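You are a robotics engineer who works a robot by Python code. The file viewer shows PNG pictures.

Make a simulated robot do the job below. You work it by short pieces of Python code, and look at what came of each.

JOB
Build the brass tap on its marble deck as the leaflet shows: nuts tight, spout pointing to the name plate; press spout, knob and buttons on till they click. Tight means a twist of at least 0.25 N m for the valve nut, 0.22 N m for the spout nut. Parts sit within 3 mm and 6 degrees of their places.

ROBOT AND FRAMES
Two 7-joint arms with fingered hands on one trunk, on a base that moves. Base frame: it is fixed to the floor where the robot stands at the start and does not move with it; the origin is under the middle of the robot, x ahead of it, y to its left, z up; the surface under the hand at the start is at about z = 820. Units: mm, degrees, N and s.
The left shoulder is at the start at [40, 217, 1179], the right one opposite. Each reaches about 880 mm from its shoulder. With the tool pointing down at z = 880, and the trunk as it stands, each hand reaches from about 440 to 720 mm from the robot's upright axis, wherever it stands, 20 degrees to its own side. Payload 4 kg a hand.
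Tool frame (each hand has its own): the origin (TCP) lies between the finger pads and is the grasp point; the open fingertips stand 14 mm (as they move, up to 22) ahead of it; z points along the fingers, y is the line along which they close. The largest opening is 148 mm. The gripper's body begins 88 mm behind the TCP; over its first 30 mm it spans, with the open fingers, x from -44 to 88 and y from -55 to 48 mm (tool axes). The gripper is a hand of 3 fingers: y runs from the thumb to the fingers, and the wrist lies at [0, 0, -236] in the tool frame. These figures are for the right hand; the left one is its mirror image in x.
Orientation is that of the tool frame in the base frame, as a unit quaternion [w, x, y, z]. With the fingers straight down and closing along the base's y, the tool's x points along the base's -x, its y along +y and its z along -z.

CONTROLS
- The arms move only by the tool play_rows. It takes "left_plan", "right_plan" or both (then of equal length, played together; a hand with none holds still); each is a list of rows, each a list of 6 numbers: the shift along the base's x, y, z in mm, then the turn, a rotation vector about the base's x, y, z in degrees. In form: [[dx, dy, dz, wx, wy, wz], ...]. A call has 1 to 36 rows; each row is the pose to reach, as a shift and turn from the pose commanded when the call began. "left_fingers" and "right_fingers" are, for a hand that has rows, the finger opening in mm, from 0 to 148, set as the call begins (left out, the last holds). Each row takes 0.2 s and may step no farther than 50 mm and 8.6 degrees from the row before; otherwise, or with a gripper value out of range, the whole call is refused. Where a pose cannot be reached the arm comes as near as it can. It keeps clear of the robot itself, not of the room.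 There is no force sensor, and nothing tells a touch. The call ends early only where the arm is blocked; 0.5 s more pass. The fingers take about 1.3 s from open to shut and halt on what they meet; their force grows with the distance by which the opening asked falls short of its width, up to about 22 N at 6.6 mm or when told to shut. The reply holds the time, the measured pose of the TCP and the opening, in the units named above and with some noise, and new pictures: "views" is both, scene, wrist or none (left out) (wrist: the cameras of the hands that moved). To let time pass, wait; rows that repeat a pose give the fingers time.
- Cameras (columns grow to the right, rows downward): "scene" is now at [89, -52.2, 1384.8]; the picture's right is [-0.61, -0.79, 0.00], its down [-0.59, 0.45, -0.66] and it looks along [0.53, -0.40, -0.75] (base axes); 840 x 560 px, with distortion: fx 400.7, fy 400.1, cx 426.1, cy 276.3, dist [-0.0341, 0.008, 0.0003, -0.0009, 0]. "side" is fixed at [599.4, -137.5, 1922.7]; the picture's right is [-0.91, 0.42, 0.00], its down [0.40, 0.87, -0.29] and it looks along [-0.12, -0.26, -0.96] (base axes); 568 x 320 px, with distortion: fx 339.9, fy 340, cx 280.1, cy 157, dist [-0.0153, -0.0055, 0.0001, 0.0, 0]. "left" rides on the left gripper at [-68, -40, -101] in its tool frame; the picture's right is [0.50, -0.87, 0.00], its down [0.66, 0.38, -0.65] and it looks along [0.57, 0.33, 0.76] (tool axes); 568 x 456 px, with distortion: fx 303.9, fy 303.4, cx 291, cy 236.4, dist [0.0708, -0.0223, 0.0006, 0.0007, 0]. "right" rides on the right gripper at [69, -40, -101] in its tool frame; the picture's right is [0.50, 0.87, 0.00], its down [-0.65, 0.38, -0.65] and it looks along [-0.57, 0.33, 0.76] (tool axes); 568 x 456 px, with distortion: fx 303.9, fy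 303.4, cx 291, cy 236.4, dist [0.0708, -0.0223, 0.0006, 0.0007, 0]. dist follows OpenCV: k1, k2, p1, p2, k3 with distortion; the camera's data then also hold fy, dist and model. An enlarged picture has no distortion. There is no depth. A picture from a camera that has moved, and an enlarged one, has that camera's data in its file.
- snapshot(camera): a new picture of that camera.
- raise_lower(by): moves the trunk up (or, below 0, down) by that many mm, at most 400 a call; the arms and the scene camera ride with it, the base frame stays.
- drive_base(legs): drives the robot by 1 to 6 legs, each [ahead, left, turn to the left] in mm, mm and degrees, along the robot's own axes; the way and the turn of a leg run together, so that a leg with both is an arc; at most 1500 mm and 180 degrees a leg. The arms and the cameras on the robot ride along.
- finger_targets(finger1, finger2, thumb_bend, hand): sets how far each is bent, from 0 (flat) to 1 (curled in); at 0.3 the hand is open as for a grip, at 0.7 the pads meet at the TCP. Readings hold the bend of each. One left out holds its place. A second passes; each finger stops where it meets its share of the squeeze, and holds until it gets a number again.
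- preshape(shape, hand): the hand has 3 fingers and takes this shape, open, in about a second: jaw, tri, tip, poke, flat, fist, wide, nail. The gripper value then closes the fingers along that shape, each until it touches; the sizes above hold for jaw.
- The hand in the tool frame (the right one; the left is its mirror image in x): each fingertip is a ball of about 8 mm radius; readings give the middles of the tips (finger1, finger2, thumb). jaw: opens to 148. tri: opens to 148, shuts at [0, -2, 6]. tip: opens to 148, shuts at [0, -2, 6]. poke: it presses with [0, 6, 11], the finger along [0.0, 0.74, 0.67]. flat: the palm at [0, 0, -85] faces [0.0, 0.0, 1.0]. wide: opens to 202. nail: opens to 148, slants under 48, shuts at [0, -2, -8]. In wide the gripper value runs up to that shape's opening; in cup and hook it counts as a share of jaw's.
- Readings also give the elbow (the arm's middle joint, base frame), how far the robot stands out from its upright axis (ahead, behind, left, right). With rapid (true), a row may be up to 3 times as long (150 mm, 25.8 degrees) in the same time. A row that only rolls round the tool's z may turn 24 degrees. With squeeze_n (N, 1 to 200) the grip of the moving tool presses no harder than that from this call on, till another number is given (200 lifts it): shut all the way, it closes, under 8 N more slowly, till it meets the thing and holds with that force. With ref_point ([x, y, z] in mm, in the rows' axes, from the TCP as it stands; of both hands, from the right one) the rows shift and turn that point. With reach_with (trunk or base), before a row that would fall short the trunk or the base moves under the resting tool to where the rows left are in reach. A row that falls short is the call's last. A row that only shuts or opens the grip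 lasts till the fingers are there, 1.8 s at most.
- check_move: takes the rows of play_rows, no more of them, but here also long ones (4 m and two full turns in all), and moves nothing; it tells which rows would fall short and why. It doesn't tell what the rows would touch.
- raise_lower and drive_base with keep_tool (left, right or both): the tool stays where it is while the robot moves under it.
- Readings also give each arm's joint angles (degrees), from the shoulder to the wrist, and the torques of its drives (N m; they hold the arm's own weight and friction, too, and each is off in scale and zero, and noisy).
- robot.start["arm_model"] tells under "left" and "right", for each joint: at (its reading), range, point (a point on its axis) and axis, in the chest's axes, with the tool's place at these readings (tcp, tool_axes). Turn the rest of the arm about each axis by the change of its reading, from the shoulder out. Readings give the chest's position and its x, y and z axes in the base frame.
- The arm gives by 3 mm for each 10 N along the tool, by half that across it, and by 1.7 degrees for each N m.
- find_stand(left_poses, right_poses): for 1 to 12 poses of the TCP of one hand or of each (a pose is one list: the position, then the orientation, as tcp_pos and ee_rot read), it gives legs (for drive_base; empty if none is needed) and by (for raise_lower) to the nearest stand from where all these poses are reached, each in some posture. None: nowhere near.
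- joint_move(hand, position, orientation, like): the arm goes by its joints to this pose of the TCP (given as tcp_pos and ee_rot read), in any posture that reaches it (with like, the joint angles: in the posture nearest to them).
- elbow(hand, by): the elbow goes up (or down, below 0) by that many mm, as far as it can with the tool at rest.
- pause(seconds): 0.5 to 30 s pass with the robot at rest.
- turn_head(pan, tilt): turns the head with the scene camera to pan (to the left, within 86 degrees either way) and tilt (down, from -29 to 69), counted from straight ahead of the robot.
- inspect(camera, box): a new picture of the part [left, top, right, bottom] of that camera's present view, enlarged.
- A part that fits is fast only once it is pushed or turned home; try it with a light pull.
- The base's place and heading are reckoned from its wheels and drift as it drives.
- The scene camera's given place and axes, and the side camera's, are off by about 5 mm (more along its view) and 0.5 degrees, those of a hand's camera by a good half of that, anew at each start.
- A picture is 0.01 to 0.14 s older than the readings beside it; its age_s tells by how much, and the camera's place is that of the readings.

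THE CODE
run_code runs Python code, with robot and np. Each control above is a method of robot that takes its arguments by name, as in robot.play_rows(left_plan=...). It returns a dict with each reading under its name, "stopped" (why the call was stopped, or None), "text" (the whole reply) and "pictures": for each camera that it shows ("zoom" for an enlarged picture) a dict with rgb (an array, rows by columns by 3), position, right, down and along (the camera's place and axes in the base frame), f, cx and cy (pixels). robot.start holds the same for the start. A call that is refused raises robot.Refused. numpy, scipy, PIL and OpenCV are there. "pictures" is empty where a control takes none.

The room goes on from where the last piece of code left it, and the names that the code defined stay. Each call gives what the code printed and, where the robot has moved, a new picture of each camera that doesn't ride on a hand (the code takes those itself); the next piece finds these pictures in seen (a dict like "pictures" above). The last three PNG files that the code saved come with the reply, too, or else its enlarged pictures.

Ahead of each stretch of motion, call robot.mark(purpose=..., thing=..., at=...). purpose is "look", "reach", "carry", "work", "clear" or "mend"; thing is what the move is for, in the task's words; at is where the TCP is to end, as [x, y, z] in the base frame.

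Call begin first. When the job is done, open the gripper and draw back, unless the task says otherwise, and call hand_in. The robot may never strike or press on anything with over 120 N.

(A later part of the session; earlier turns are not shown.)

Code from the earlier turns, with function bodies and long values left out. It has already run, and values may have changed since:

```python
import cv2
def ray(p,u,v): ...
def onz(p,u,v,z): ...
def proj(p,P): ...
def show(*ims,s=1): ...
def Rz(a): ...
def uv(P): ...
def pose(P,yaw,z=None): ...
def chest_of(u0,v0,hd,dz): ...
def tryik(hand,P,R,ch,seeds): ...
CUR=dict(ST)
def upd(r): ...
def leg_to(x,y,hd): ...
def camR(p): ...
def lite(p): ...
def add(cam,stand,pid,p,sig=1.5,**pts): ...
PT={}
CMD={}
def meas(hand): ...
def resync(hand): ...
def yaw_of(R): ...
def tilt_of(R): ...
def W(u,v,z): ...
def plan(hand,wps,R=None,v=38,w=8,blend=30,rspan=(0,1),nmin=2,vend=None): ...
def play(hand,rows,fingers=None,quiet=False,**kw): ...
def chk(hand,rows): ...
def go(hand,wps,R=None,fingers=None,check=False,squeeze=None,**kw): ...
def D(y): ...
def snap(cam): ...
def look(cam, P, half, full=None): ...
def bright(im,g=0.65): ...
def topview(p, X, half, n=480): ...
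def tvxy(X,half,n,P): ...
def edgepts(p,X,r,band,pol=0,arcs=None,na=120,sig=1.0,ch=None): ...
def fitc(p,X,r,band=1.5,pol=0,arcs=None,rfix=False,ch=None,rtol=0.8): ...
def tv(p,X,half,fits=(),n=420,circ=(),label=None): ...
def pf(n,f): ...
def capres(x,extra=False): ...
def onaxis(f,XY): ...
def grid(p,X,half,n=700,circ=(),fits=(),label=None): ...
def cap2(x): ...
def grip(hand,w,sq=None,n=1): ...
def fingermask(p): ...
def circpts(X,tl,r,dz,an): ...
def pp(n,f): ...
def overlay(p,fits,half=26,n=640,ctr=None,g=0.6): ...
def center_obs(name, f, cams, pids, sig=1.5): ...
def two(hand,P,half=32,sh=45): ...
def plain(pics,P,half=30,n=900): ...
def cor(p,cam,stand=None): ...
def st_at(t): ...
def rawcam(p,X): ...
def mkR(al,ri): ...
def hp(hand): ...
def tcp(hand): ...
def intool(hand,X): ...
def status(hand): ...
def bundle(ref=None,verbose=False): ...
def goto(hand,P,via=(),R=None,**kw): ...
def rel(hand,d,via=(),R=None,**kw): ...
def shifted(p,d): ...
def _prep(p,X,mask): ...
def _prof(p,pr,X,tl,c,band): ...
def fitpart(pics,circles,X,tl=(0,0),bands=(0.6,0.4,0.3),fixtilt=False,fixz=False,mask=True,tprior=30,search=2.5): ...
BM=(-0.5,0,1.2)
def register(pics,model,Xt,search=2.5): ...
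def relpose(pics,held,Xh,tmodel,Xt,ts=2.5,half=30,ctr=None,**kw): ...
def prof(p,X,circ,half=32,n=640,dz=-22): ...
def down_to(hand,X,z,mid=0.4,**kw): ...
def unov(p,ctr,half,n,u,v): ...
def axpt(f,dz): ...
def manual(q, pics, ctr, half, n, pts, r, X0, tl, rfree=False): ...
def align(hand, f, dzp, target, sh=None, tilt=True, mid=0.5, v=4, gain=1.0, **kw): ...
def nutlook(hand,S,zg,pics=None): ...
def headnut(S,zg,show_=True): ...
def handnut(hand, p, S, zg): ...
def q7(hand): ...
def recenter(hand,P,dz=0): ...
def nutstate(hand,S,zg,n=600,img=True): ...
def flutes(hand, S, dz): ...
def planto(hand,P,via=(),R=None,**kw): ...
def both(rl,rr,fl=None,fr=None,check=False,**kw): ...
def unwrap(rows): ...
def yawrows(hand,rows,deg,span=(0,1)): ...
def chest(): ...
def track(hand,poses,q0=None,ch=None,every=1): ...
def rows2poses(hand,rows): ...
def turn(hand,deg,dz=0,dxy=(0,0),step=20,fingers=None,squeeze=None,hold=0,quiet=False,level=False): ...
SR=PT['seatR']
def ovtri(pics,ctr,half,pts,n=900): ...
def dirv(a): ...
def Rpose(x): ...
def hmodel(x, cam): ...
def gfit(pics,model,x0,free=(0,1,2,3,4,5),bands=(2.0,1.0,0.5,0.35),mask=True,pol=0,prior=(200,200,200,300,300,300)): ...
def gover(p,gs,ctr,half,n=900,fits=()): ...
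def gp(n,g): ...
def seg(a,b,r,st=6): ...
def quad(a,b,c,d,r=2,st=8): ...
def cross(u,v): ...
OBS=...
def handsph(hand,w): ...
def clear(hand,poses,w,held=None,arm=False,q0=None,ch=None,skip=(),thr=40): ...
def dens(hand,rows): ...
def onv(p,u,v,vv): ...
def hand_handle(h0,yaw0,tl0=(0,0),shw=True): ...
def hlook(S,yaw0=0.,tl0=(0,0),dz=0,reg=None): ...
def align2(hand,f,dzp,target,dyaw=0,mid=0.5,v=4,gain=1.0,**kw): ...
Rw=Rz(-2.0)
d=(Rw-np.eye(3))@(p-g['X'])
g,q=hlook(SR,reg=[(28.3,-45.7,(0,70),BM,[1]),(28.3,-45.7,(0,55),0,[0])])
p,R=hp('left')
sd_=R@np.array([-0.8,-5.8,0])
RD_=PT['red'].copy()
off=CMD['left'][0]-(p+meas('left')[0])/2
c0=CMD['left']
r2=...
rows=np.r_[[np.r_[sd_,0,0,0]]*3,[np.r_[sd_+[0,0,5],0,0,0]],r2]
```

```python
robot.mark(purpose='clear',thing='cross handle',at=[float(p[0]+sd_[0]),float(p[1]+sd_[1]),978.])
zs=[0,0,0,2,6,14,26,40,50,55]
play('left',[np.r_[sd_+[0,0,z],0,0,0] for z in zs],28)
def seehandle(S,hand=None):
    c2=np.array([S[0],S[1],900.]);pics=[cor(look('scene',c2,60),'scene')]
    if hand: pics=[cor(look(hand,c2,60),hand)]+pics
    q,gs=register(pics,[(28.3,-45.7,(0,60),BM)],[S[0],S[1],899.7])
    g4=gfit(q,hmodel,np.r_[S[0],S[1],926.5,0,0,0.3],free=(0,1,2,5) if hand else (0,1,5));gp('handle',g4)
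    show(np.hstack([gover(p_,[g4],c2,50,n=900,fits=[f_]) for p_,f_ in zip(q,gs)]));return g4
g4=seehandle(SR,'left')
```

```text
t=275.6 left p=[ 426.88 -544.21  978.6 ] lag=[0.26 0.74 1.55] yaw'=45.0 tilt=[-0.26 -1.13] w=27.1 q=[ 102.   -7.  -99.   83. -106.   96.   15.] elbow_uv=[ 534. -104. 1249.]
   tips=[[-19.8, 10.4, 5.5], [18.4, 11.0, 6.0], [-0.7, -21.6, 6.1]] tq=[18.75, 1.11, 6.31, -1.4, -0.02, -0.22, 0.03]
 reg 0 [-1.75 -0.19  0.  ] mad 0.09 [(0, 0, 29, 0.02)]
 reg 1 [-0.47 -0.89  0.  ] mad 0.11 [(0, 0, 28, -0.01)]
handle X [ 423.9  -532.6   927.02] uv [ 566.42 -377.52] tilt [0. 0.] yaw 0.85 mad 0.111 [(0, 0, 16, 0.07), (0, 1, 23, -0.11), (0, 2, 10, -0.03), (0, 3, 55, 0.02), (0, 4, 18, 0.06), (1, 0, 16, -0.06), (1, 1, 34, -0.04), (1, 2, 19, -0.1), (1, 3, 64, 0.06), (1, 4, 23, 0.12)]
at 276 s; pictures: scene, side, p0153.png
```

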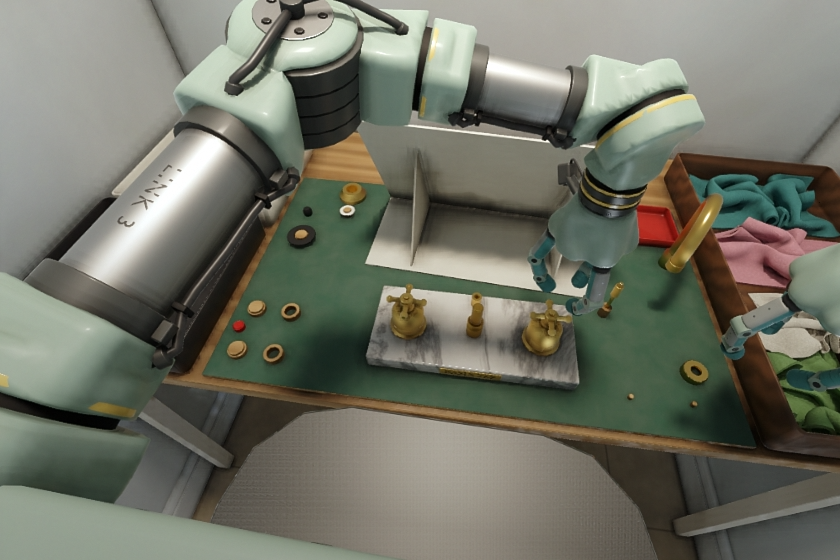

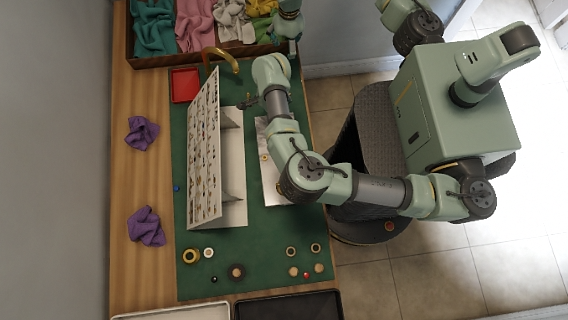

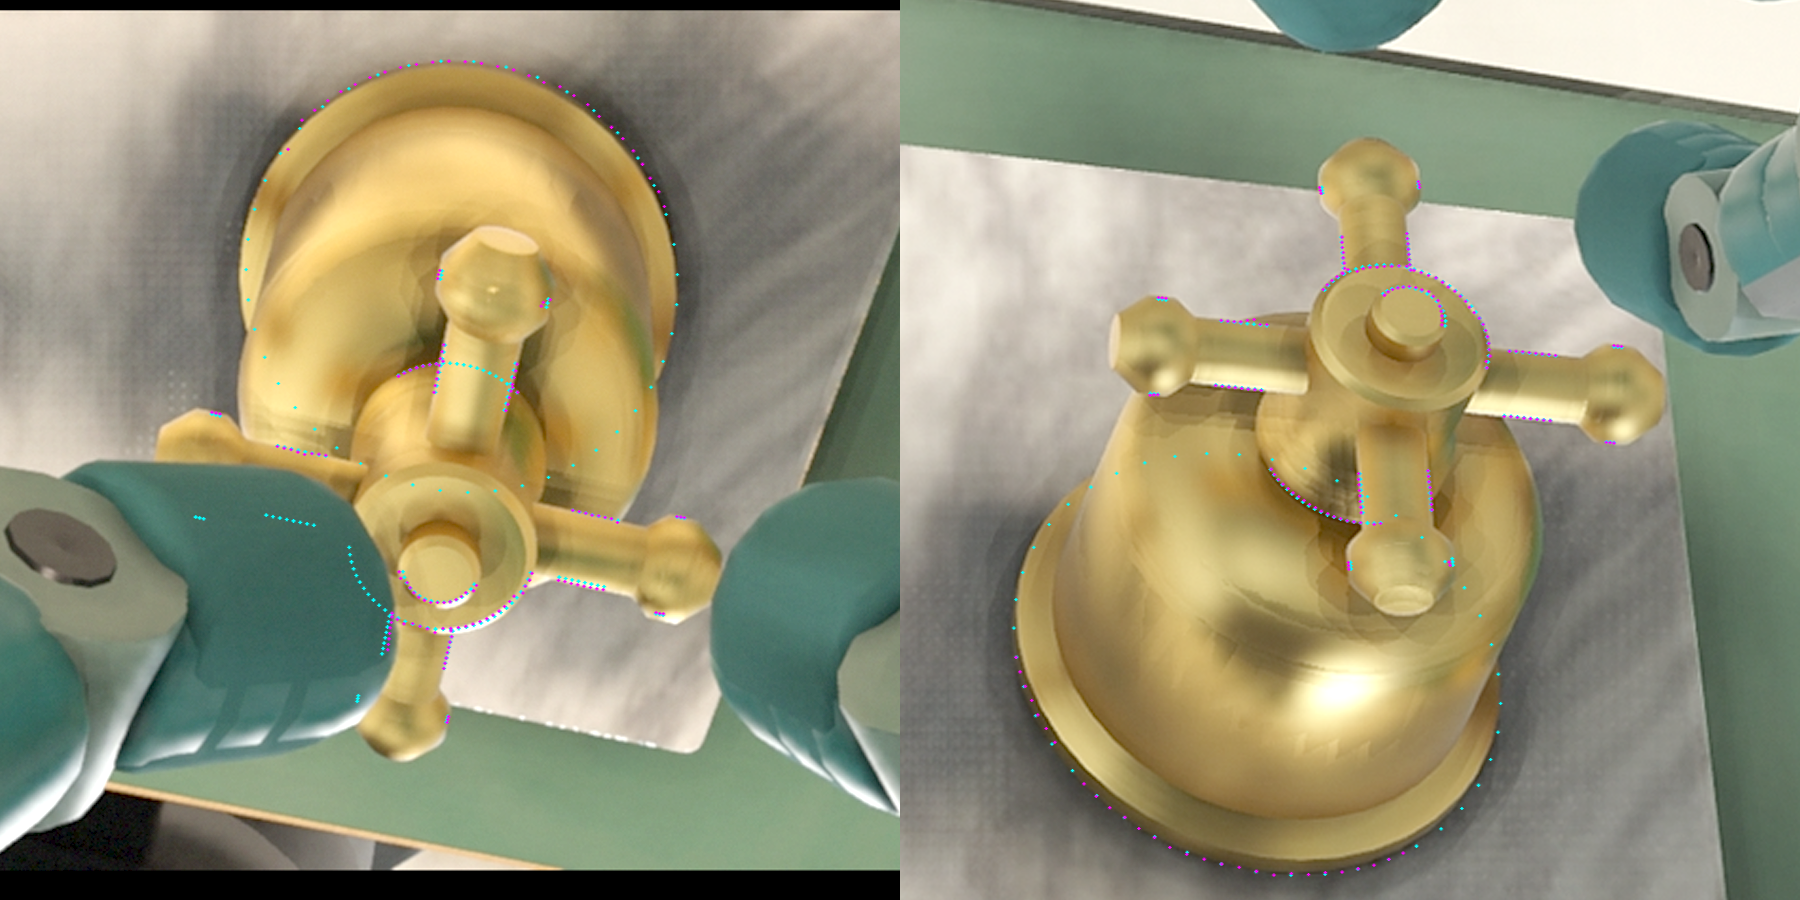

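```python
c=PT['red']-[0,0,4]
a=cor(look('scene',c,30),'scene');a2=cor(look('side',c,30),'side')
BTN=[(8.0,0,'all',0),(9.0,-7.5,(0,70),0)]
show(np.hstack([prof(a,PT['red'],BTN,half=16,n=900,dz=-4),prof(a2,PT['red'],BTN,half=16,n=900,dz=-4)]))
sd=cor(snap('side'),'side');XBl=onz(sd,176,188,832);print(uv(XBl));a3=cor(look('side',XBl,60),'side');show(overlay(a3,[],ctr=XBl,half=60,n=900))
```

```text
[ 917.12 -221.17  832.  ]
at 276 s; pictures: p0154.png, p0155.png
```

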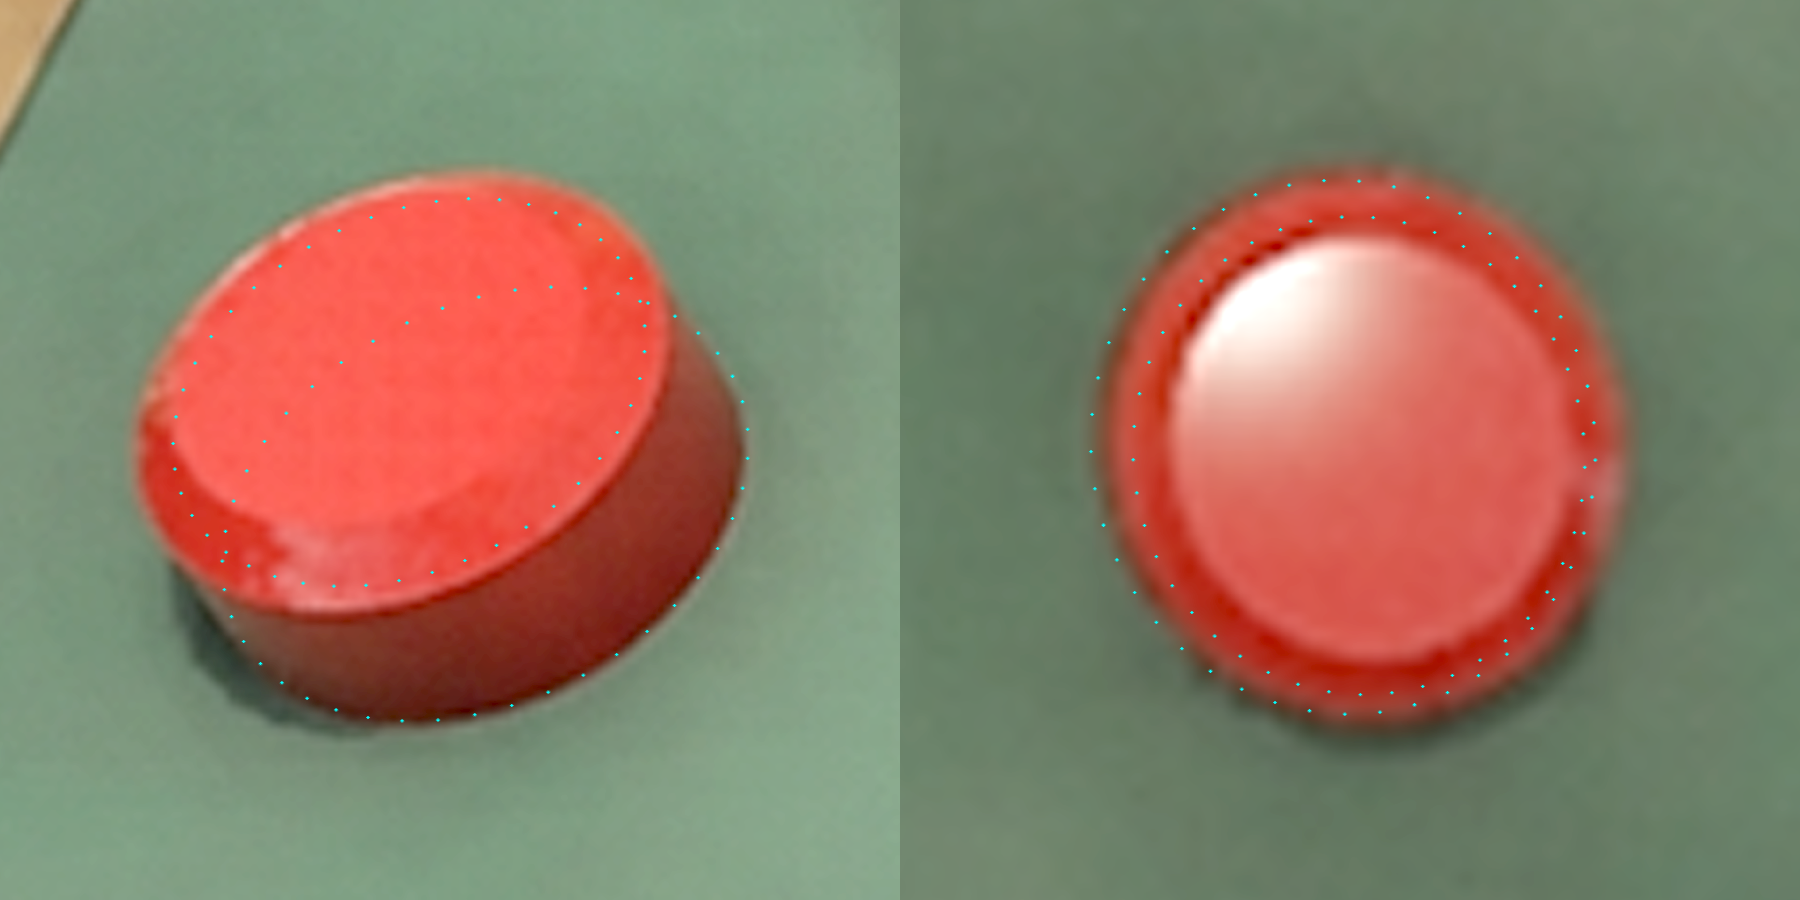

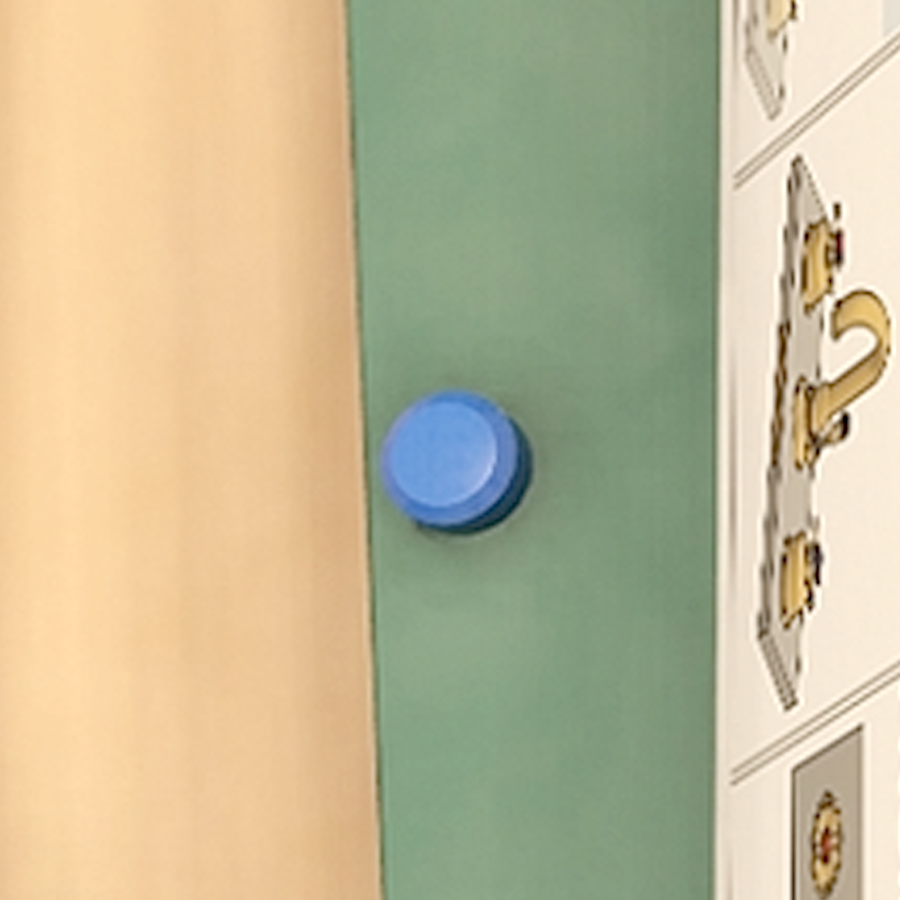

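```python
RD_=PT['red'].copy();RD_[2]=872
robot.mark(purpose='reach',thing='red button',at=[float(RD_[0]),float(RD_[1]),835.])
r=upd(robot.preshape(shape='nail',hand='left'));print(CUR['left_fingertips'],CUR['left_width'])
rows=planto('left',RD_,via=[W(556,-150,978),W(536,60,950),RD_+[0,0,40]],R=D(0),v=38,blend=30,rspan=(0.05,0.85))
r=chk('left',rows)
assert 'every row' in r['text']
play('left',rows,28)
print(CUR['left_bend'])
c=PT['red']+[0,0,15]
pics,raw=two('left',c,half=70,sh=70)
show(np.hstack([gover(p_,[],c,65) for p_ in pics]))
```

```text
[[-69.7, 40.3, 5.9], [69.0, 40.0, 6.1], [-0.1, -80.3, 5.9]] 136.3
17 every row is in reach
left fingertips at the last pose, as now bent (base frame): [[620.0, -52.0, 865.0], [485.0, -9.0, 865.0], [515.0, -148.0, 865.0]]
t=281.1 left p=[540.88 -67.97 872.97] lag=[0.26 0.46 1.84] yaw'=-0.1 tilt=[-0.23 -0.14] w=29.3 q=[ 106.   66. -124.  120. -118.   82.  -59.] elbow_uv=[ 356.  289. 1209.]
   tips=[[-19.0, 11.0, -8.1], [18.2, 11.2, -8.0], [0.7, -21.9, -7.6]] tq=[11.61, -3.5, 6.36, 0.26, 0.06, -0.36, 0.1]
[0.67, 0.67, 0.56]
at 281 s; pictures: scene, side, p0156.png
```

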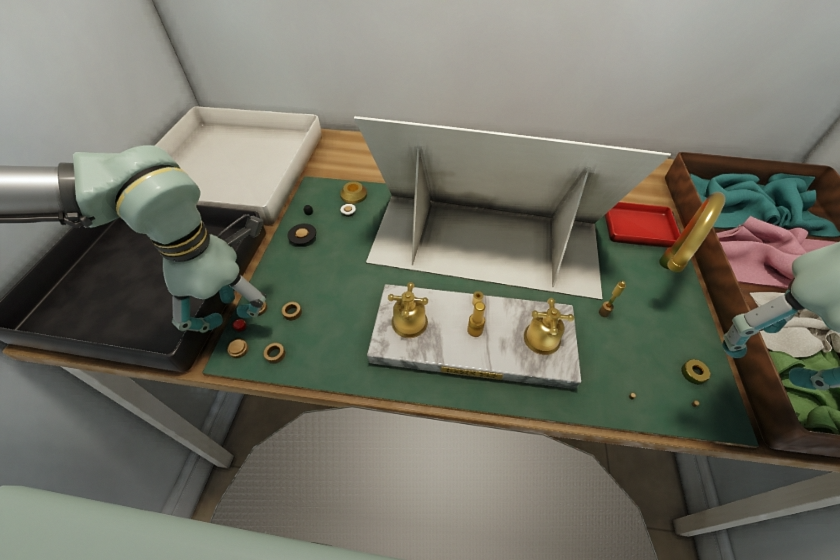

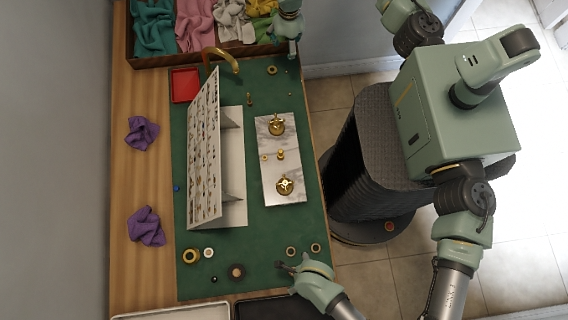

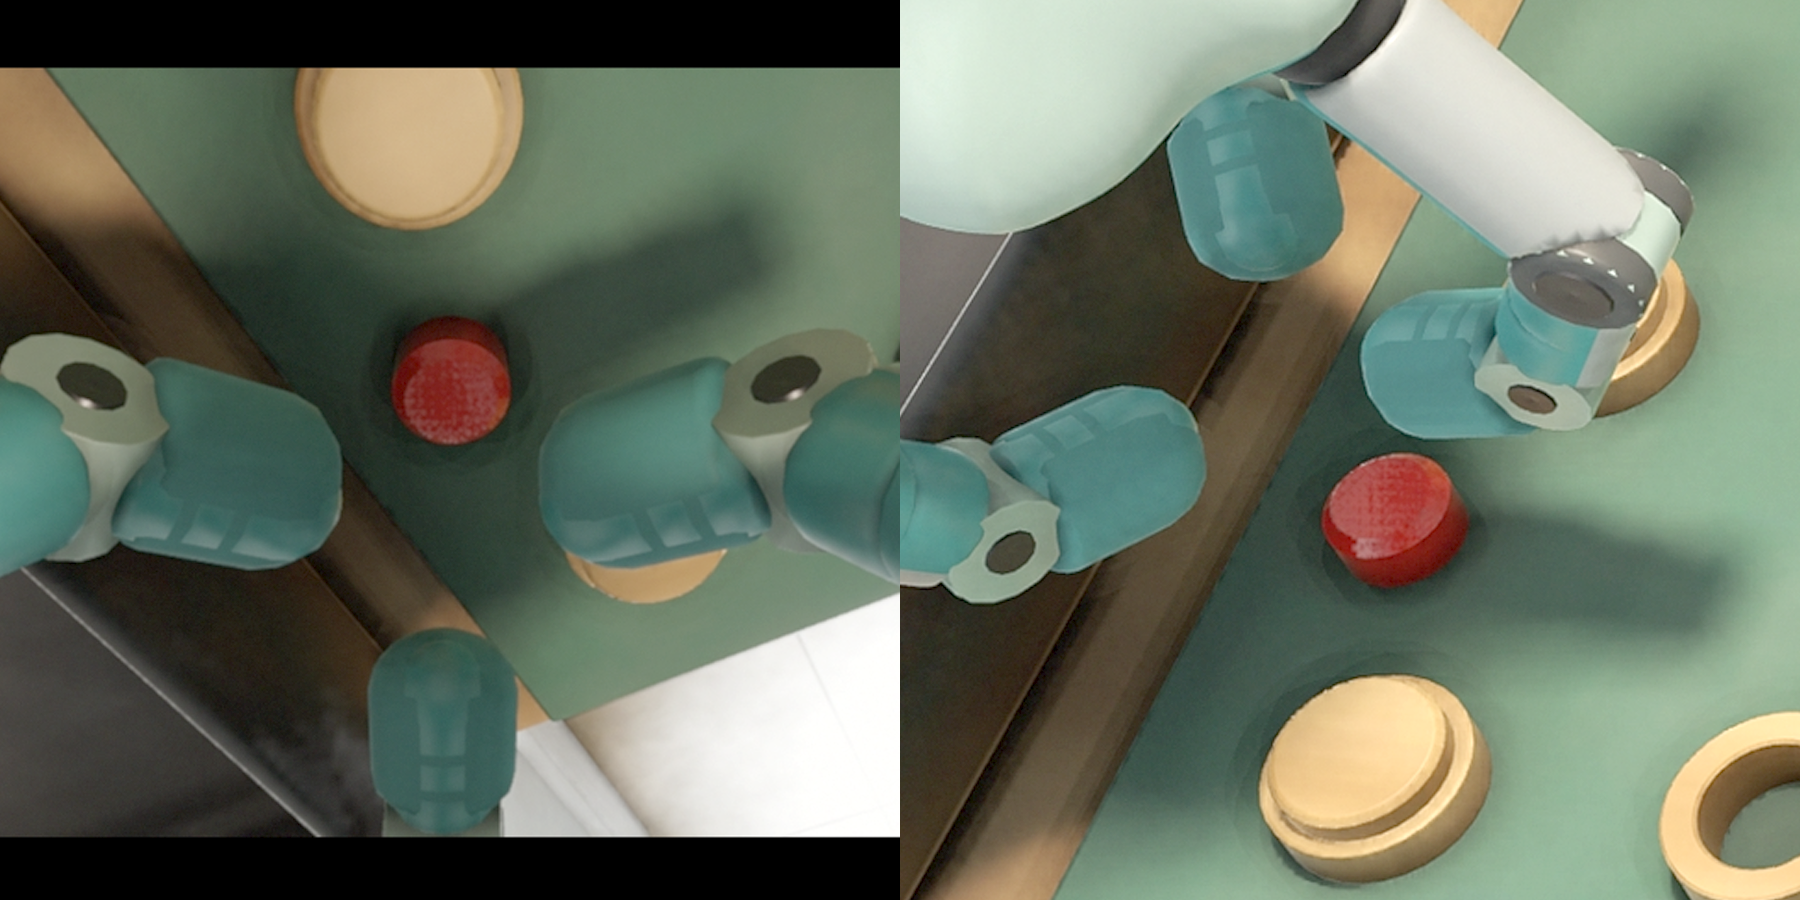

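```python
p,R=hp('left')
def toolray(pic,u,v,ctr,half,n=900):
    o,d=ray(pic,*unov(pic,ctr,half,n,u,v));return R.T@(o-p),R.T@d
def onlat(pic,u,v,az,t,ctr,half):
    # point on the plane t mm beside the finger at tool azimuth az -> (radius, z)
    o,d=toolray(pic,u,v,ctr,half);e=np.array([np.cos(np.radians(az)),np.sin(np.radians(az)),0]);n=np.array([-e[1],e[0],0])
    t=abs(t)*np.sign(o@n);X=o+d*(t-o@n)/(d@n);return np.round([X@e,X[2]],1)
for t in (10,11.5):
    print(t,'thumb joint',onlat(pics[0],785,382,270,t,c,65),onlat(pics[1],1538-900,399,270,t,c,65),'finger joint',onlat(pics[0],91,385,150,t,c,65),onlat(pics[1],1010-900,553,30,t,c,65),'thumb knuckle',onlat(pics[1],1582-900,295,270,t+1,c,65))
hf=cor(snap('left'),'left');sc_=cor(snap('scene'),'scene')
cc=W(535,125,865);a=cor(look('scene',cc,110),'scene');a2=cor(look('side',cc,110),'side')
def drawpts(pic,P,ctr,half,n=900,col=(0,255,255),im=None):
    im=overlay(pic,[],ctr=ctr,half=half,n=n) if im is None else im
    X=np.array(ctr,float);c_=proj(pic,X);sc=pic['f']/((X-pic['position'])@pic['along']);k=n/2/(half*sc)
    for q in np.round(((proj(pic,np.array(P))-c_)*k+n/2)*8).astype(int): cv2.circle(im,tuple(int(v) for v in q),12,col,-1,cv2.LINE_AA,3)
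    return im
rim=[W(u,147,869) for u in range(470,760,6)]
show(np.hstack([drawpts(a,rim,cc,100),drawpts(a2,rim,cc,100)]))
show(drawpts(hf,rim,cc,100,n=1000))
```

```text
10 thumb joint [ 44.3 -12. ] [ 47.1 -14.2] finger joint [ 44.3 -12.3] [ 42.9 -12.7] thumb knuckle [ 63.9 -43.7]
11.5 thumb joint [ 44.2 -14.3] [ 48.7 -16.8] finger joint [ 44.2 -14.5] [ 43.1 -14.4] thumb knuckle [ 65.4 -46.1]
at 281 s; pictures: p0157.png, p0158.png
```

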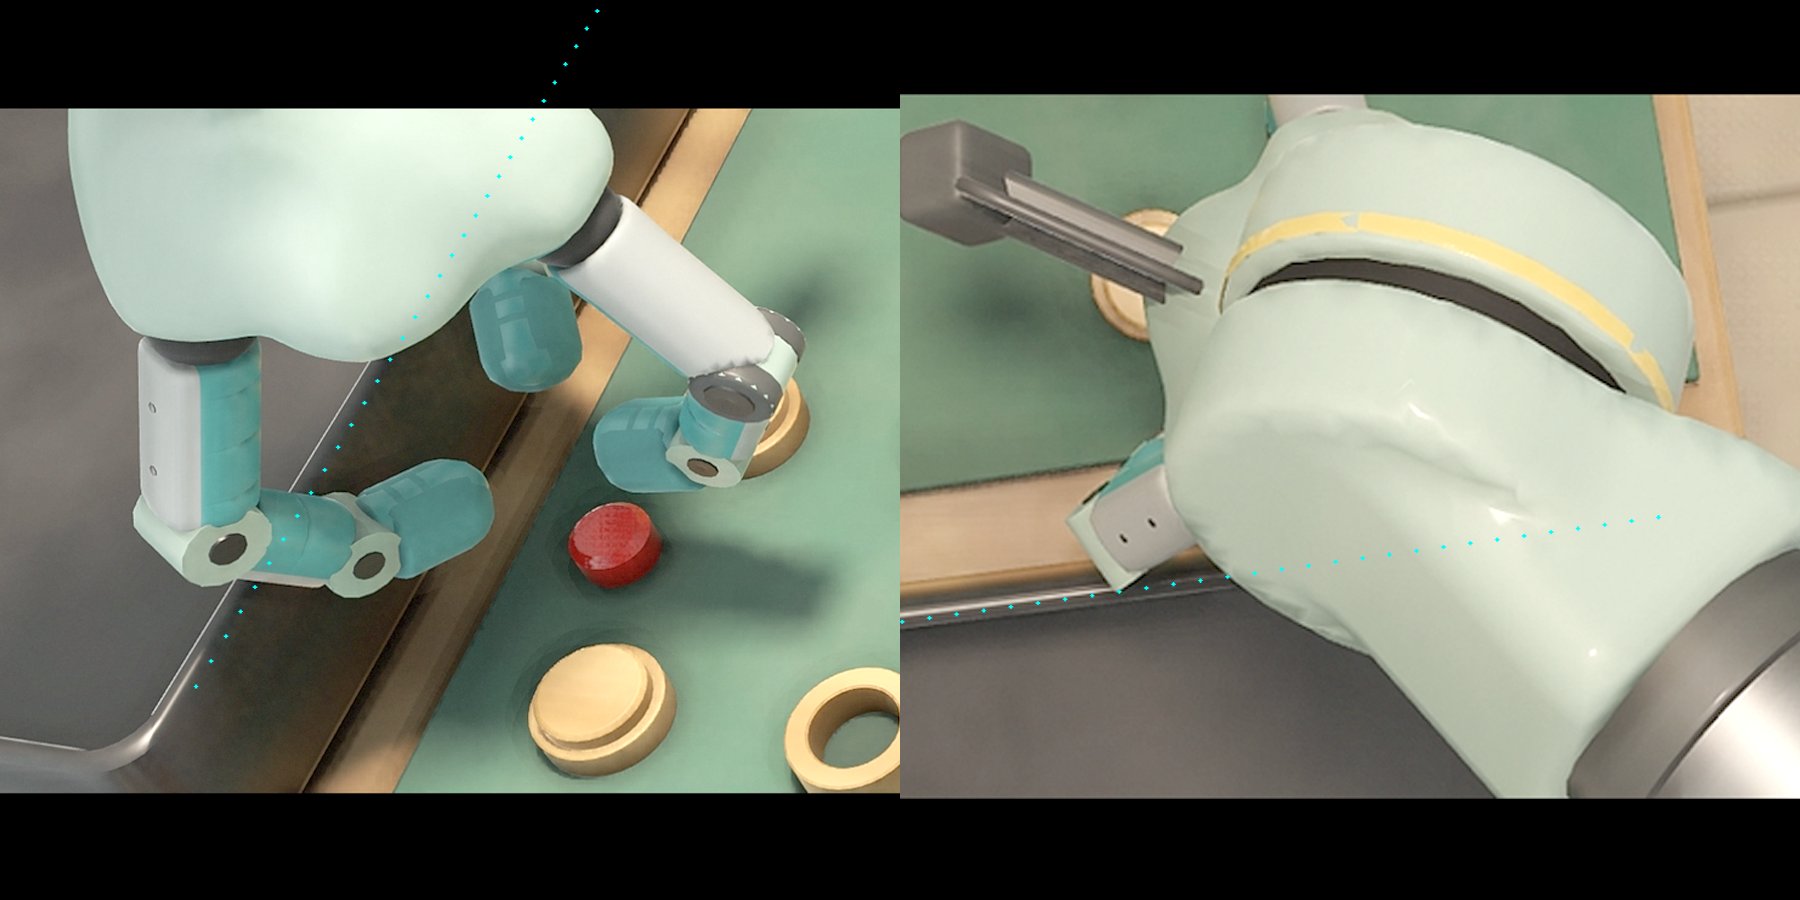

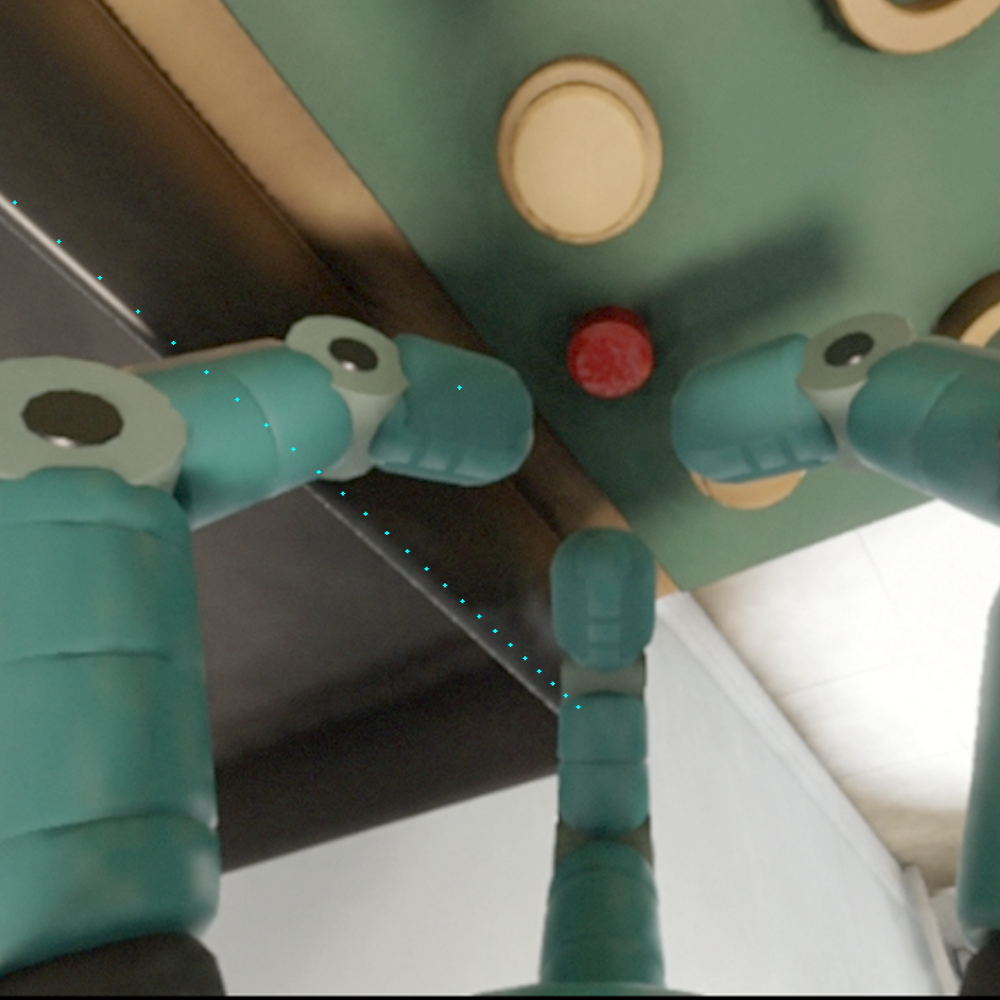

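```python
RG=(-1,1,0)
BTN=[(9.0,-1.4,(180,85),RG),(9.0,-8.4,(0,75),RG)]
c=PT['red']-[0,0,3];pics,raw=two('left',c,half=30,sh=35)
X0=PT['red'].copy();X0[2]=834.9
f=fitpart(pics[:1],BTN,X0,fixtilt=True,fixz=True);pp('hand',f);f2=fitpart(pics[1:],BTN,X0,fixtilt=True,fixz=True);pp('scene',f2)
show(np.hstack([overlay(pics[0],[f],ctr=c,half=20,n=700),overlay(pics[1],[f2],ctr=c,half=20,n=700)]))
down_to('left',f['X'],837.5,v=10,mid=0.25,R=Rz(-2)@CMD['left'][1])
pics,raw=two('left',c,half=40,sh=45)
f=fitpart(pics[:1],BTN,f['X'],fixtilt=True,fixz=True);pp('hand',f);print(intool('left',f['X']))
show(np.hstack([overlay(pics[0],[f],ctr=c,half=38,n=900),overlay(pics[1],[],ctr=c,half=38,n=900)]))
```

```text
hand X [539.87 -69.09 834.9 ] uv [535.14  99.26] tilt [0. 0.] mad 0.060 [(0, 0, 43, 0.02), (0, 1, 10, 0.03)]
scene X [540.27 -68.83 834.9 ] uv [535.44  99.62] tilt [0. 0.] mad 0.039 [(0, 0, 21, 0.32), (0, 1, 38, 0.02)]
shift [ -1.02  -1.12 -35.47]
t=282.8 left p=[539.55 -67.8  836.54] lag=[0.17 1.18 0.6 ] yaw'=-2.2 tilt=[ 0.04 -0.03] w=29.3 q=[ 100.   64. -125.  119. -121.   77.  -58.] elbow_uv=[ 363.  287. 1192.]
   tips=[[-19.0, 11.0, -8.1], [18.2, 11.2, -8.0], [0.7, -21.9, -7.6]] tq=[12.11, -2.35, 5.63, 0.79, 0.02, -0.36, 0.01]
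hand X [539.18 -68.02 834.9 ] uv [534.16 100.06] tilt [0. 0.] mad 0.083 [(0, 0, 31, -0.0), (0, 1, 13, 0.18)]
[ 0.28 -0.33  1.64]
at 283 s; pictures: scene, side, p0159.png, p0160.png
```

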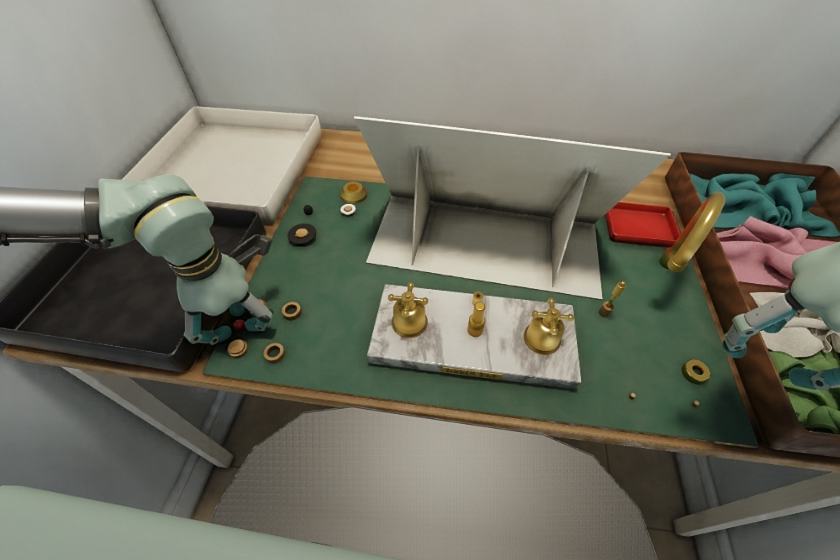

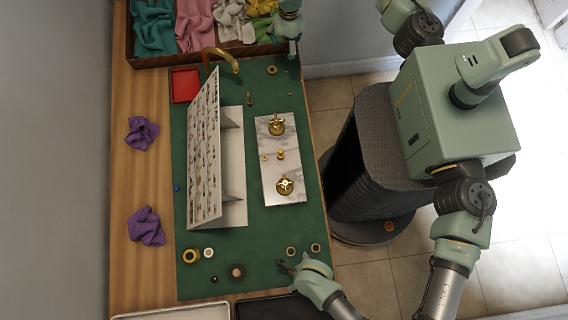

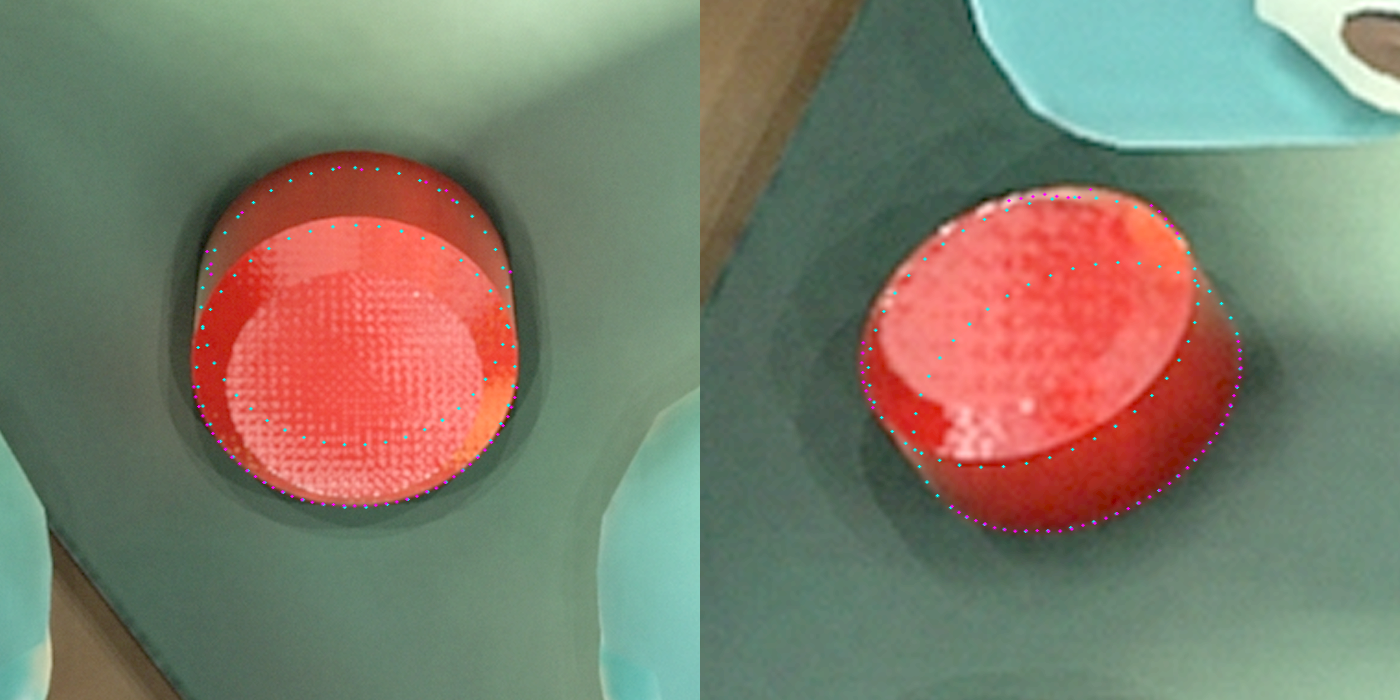

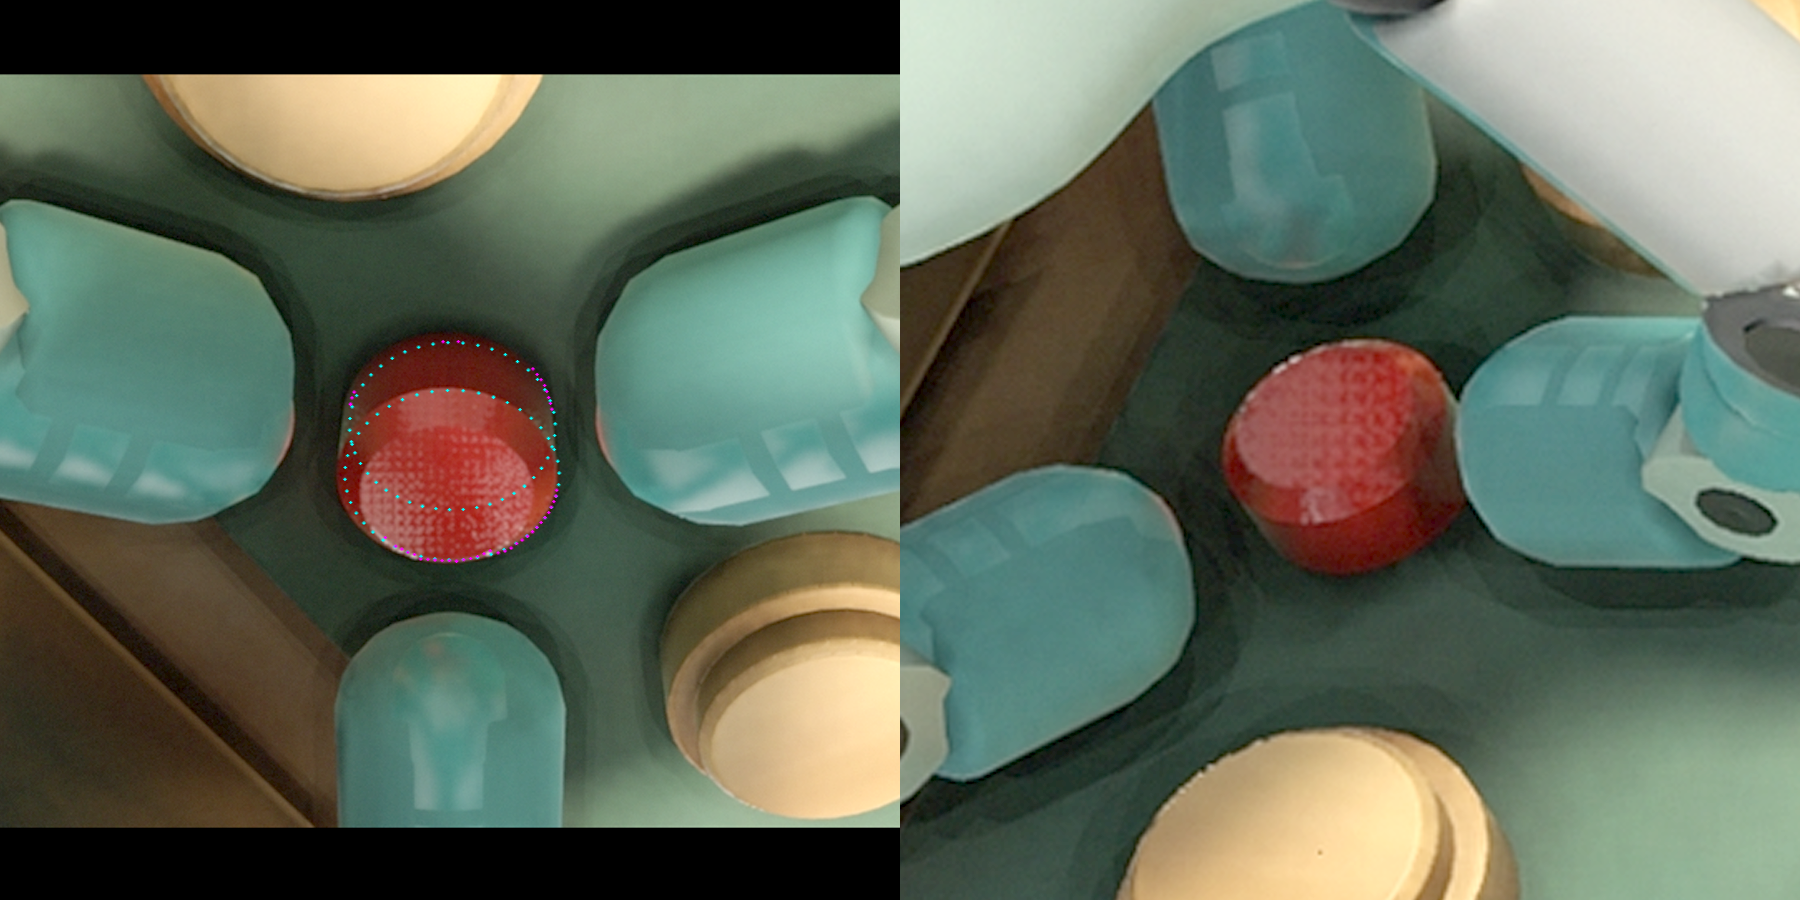

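```python
BTN=[(9.2,-1.4,(180,85),RG),(9.2,-8.8,(0,75),RG),(9.2,-1.4,(0,80),0)]
f=fitpart(pics[:1],BTN,f['X'],fixtilt=True,fixz=True);pp('hand',f);it=intool('left',f['X']);print(it)
f0=f
d=f['X']-tcp('left');rel('left',[d[0],d[1],-3.5],v=1.5)
pics,raw=two('left',c,half=40,sh=45)
f=fitpart(pics[:1],BTN,f['X'],fixtilt=True,fixz=True);pp('hand',f);print(intool('left',f['X']))
f=fitpart(pics[:1],BTN,f['X'],fixtilt=True);pp('hand',f);print(intool('left',f['X']))
show(np.hstack([overlay(pics[0],[f],ctr=c,half=38,n=900),overlay(pics[1],[],ctr=c,half=38,n=900)]))
```

```text
hand X [539.52 -67.8  834.9 ] uv [534.42 100.37] tilt [0. 0.] mad 0.133 [(0, 0, 43, 0.12), (0, 1, 30, 0.28), (0, 2, 37, -0.01)]
[ 0.03 -0.01  1.64]
t=283.9 left p=[540.62 -67.75 832.56] lag=[2.41 2.88 0.9 ] yaw'=-2.2 tilt=[ 0.06 -0.08] w=29.3 q=[ 100.   64. -125.  118. -121.   77.  -58.] elbow_uv=[ 365.  288. 1188.]
   tips=[[-19.0, 11.0, -8.1], [18.2, 11.2, -8.0], [0.7, -21.9, -7.6]] tq=[11.71, -2.34, 6.01, 0.55, 0.0, -0.31, 0.08]
hand X [539.86 -68.21 834.9 ] uv [534.86 100.09] tilt [0. 0.] mad 0.081 [(0, 0, 42, 0.05), (0, 1, 34, 0.28), (0, 2, 38, 0.01)]
[ 0.56 -0.7  -2.34]
hand X [540.21 -68.62 835.61] uv [535.33  99.8 ] tilt [0. 0.] mad 0.051 [(0, 0, 40, -0.0), (0, 1, 37, 0.23), (0, 2, 38, -0.05)]
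[ 0.08 -0.97 -3.05]
at 284 s; pictures: scene, side, p0161.png
```

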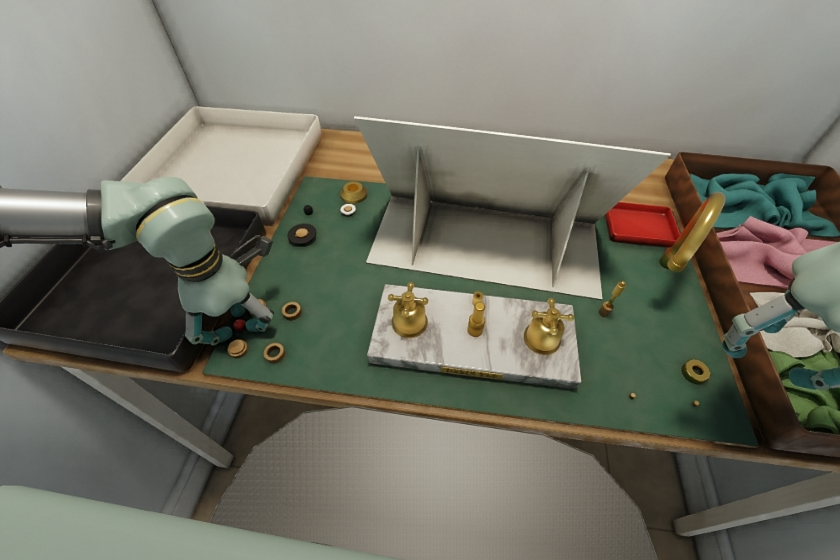

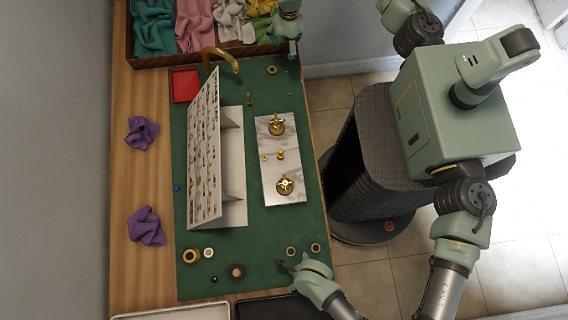

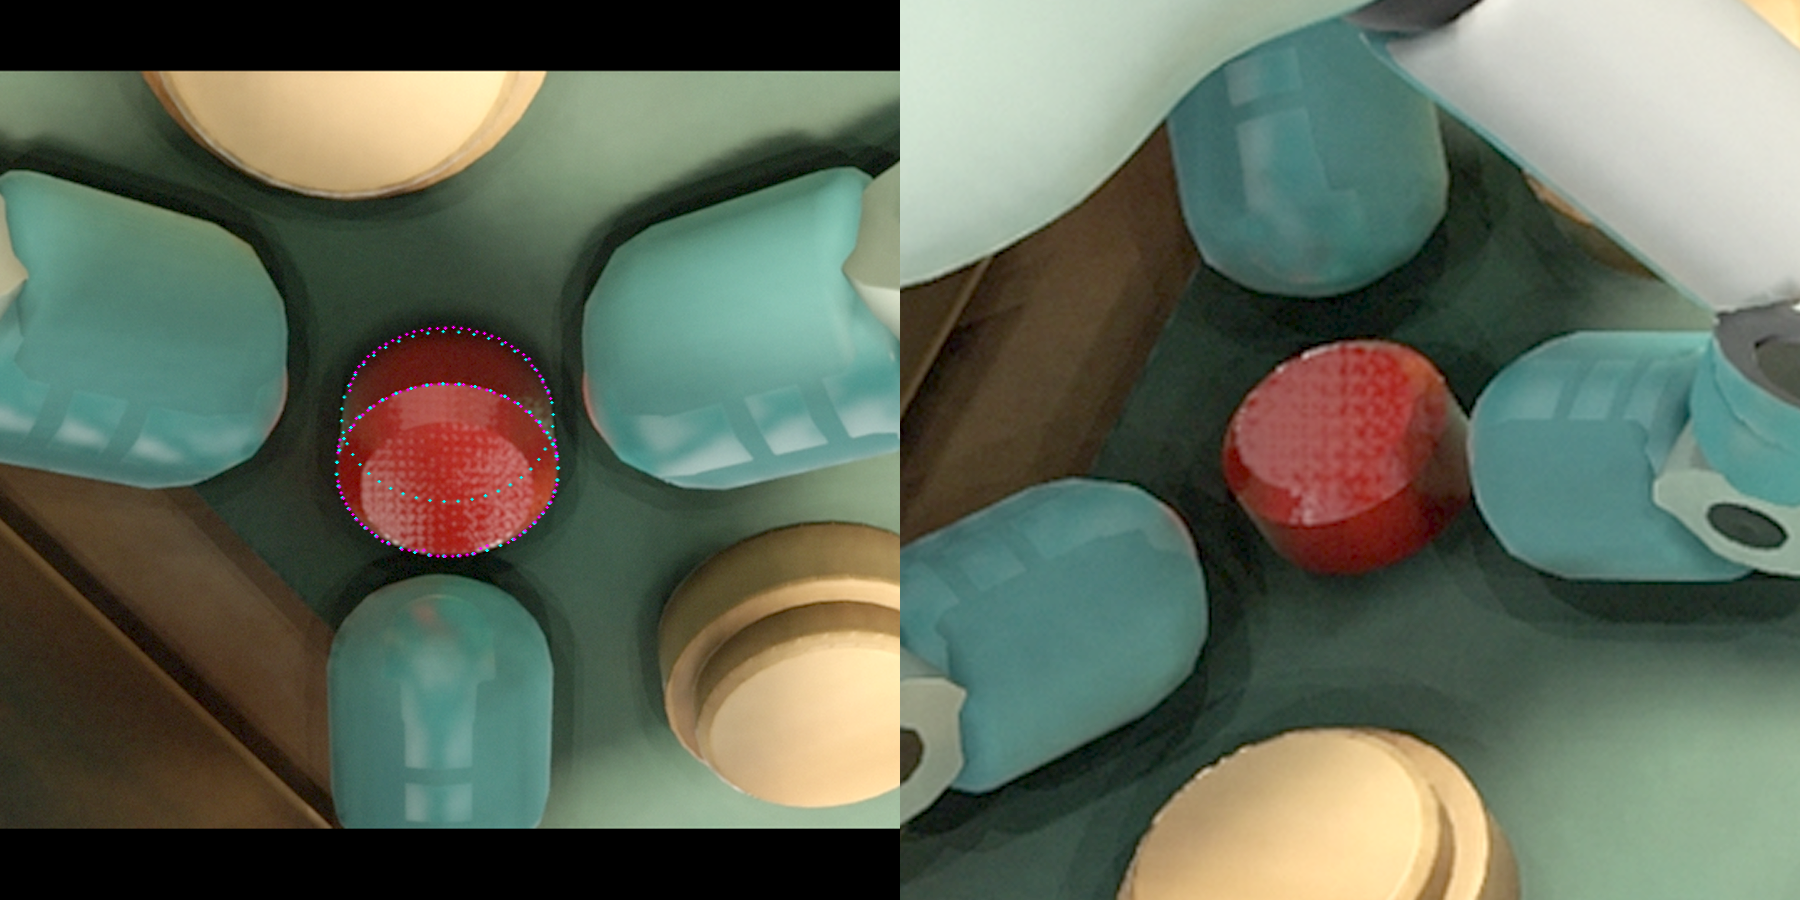

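```python
d=hp('left')[1]@np.array([0.3,-0.7,0]);rel('left',[d[0],d[1],-2.5],v=1.5)
pics,raw=two('left',c,half=40,sh=45)
f=fitpart(pics[:1],BTN,f['X'],fixtilt=True);pp('hand',f);print(intool('left',f['X']),CUR['left_bend'])
show(np.hstack([overlay(pics[0],[f],ctr=c,half=38,n=900),overlay(pics[1],[],ctr=c,half=38,n=900)]))
```

```text
t=284.9 left p=[539.47 -69.5  830.9 ] lag=[0.43 1.13 2.4 ] yaw'=-2.1 tilt=[-0.01 -0.1 ] w=29.3 q=[  99.   64. -125.  119. -121.   76.  -57.] elbow_uv=[ 369.  287. 1190.]
   tips=[[-19.0, 11.0, -8.1], [18.2, 11.2, -8.0], [0.7, -21.9, -7.6]] tq=[11.9, -2.3, 5.94, 1.28, -0.13, -0.34, 0.08]
hand X [540.72 -69.56 836.63] uv [536.1   99.06] tilt [0. 0.] mad 0.069 [(0, 0, 38, -0.01), (0, 1, 37, 0.21), (0, 2, 38, -0.04)]
[-1.19  0.36 -5.73] [0.67, 0.67, 0.56]
at 285 s; pictures: scene, side, p0162.png
```

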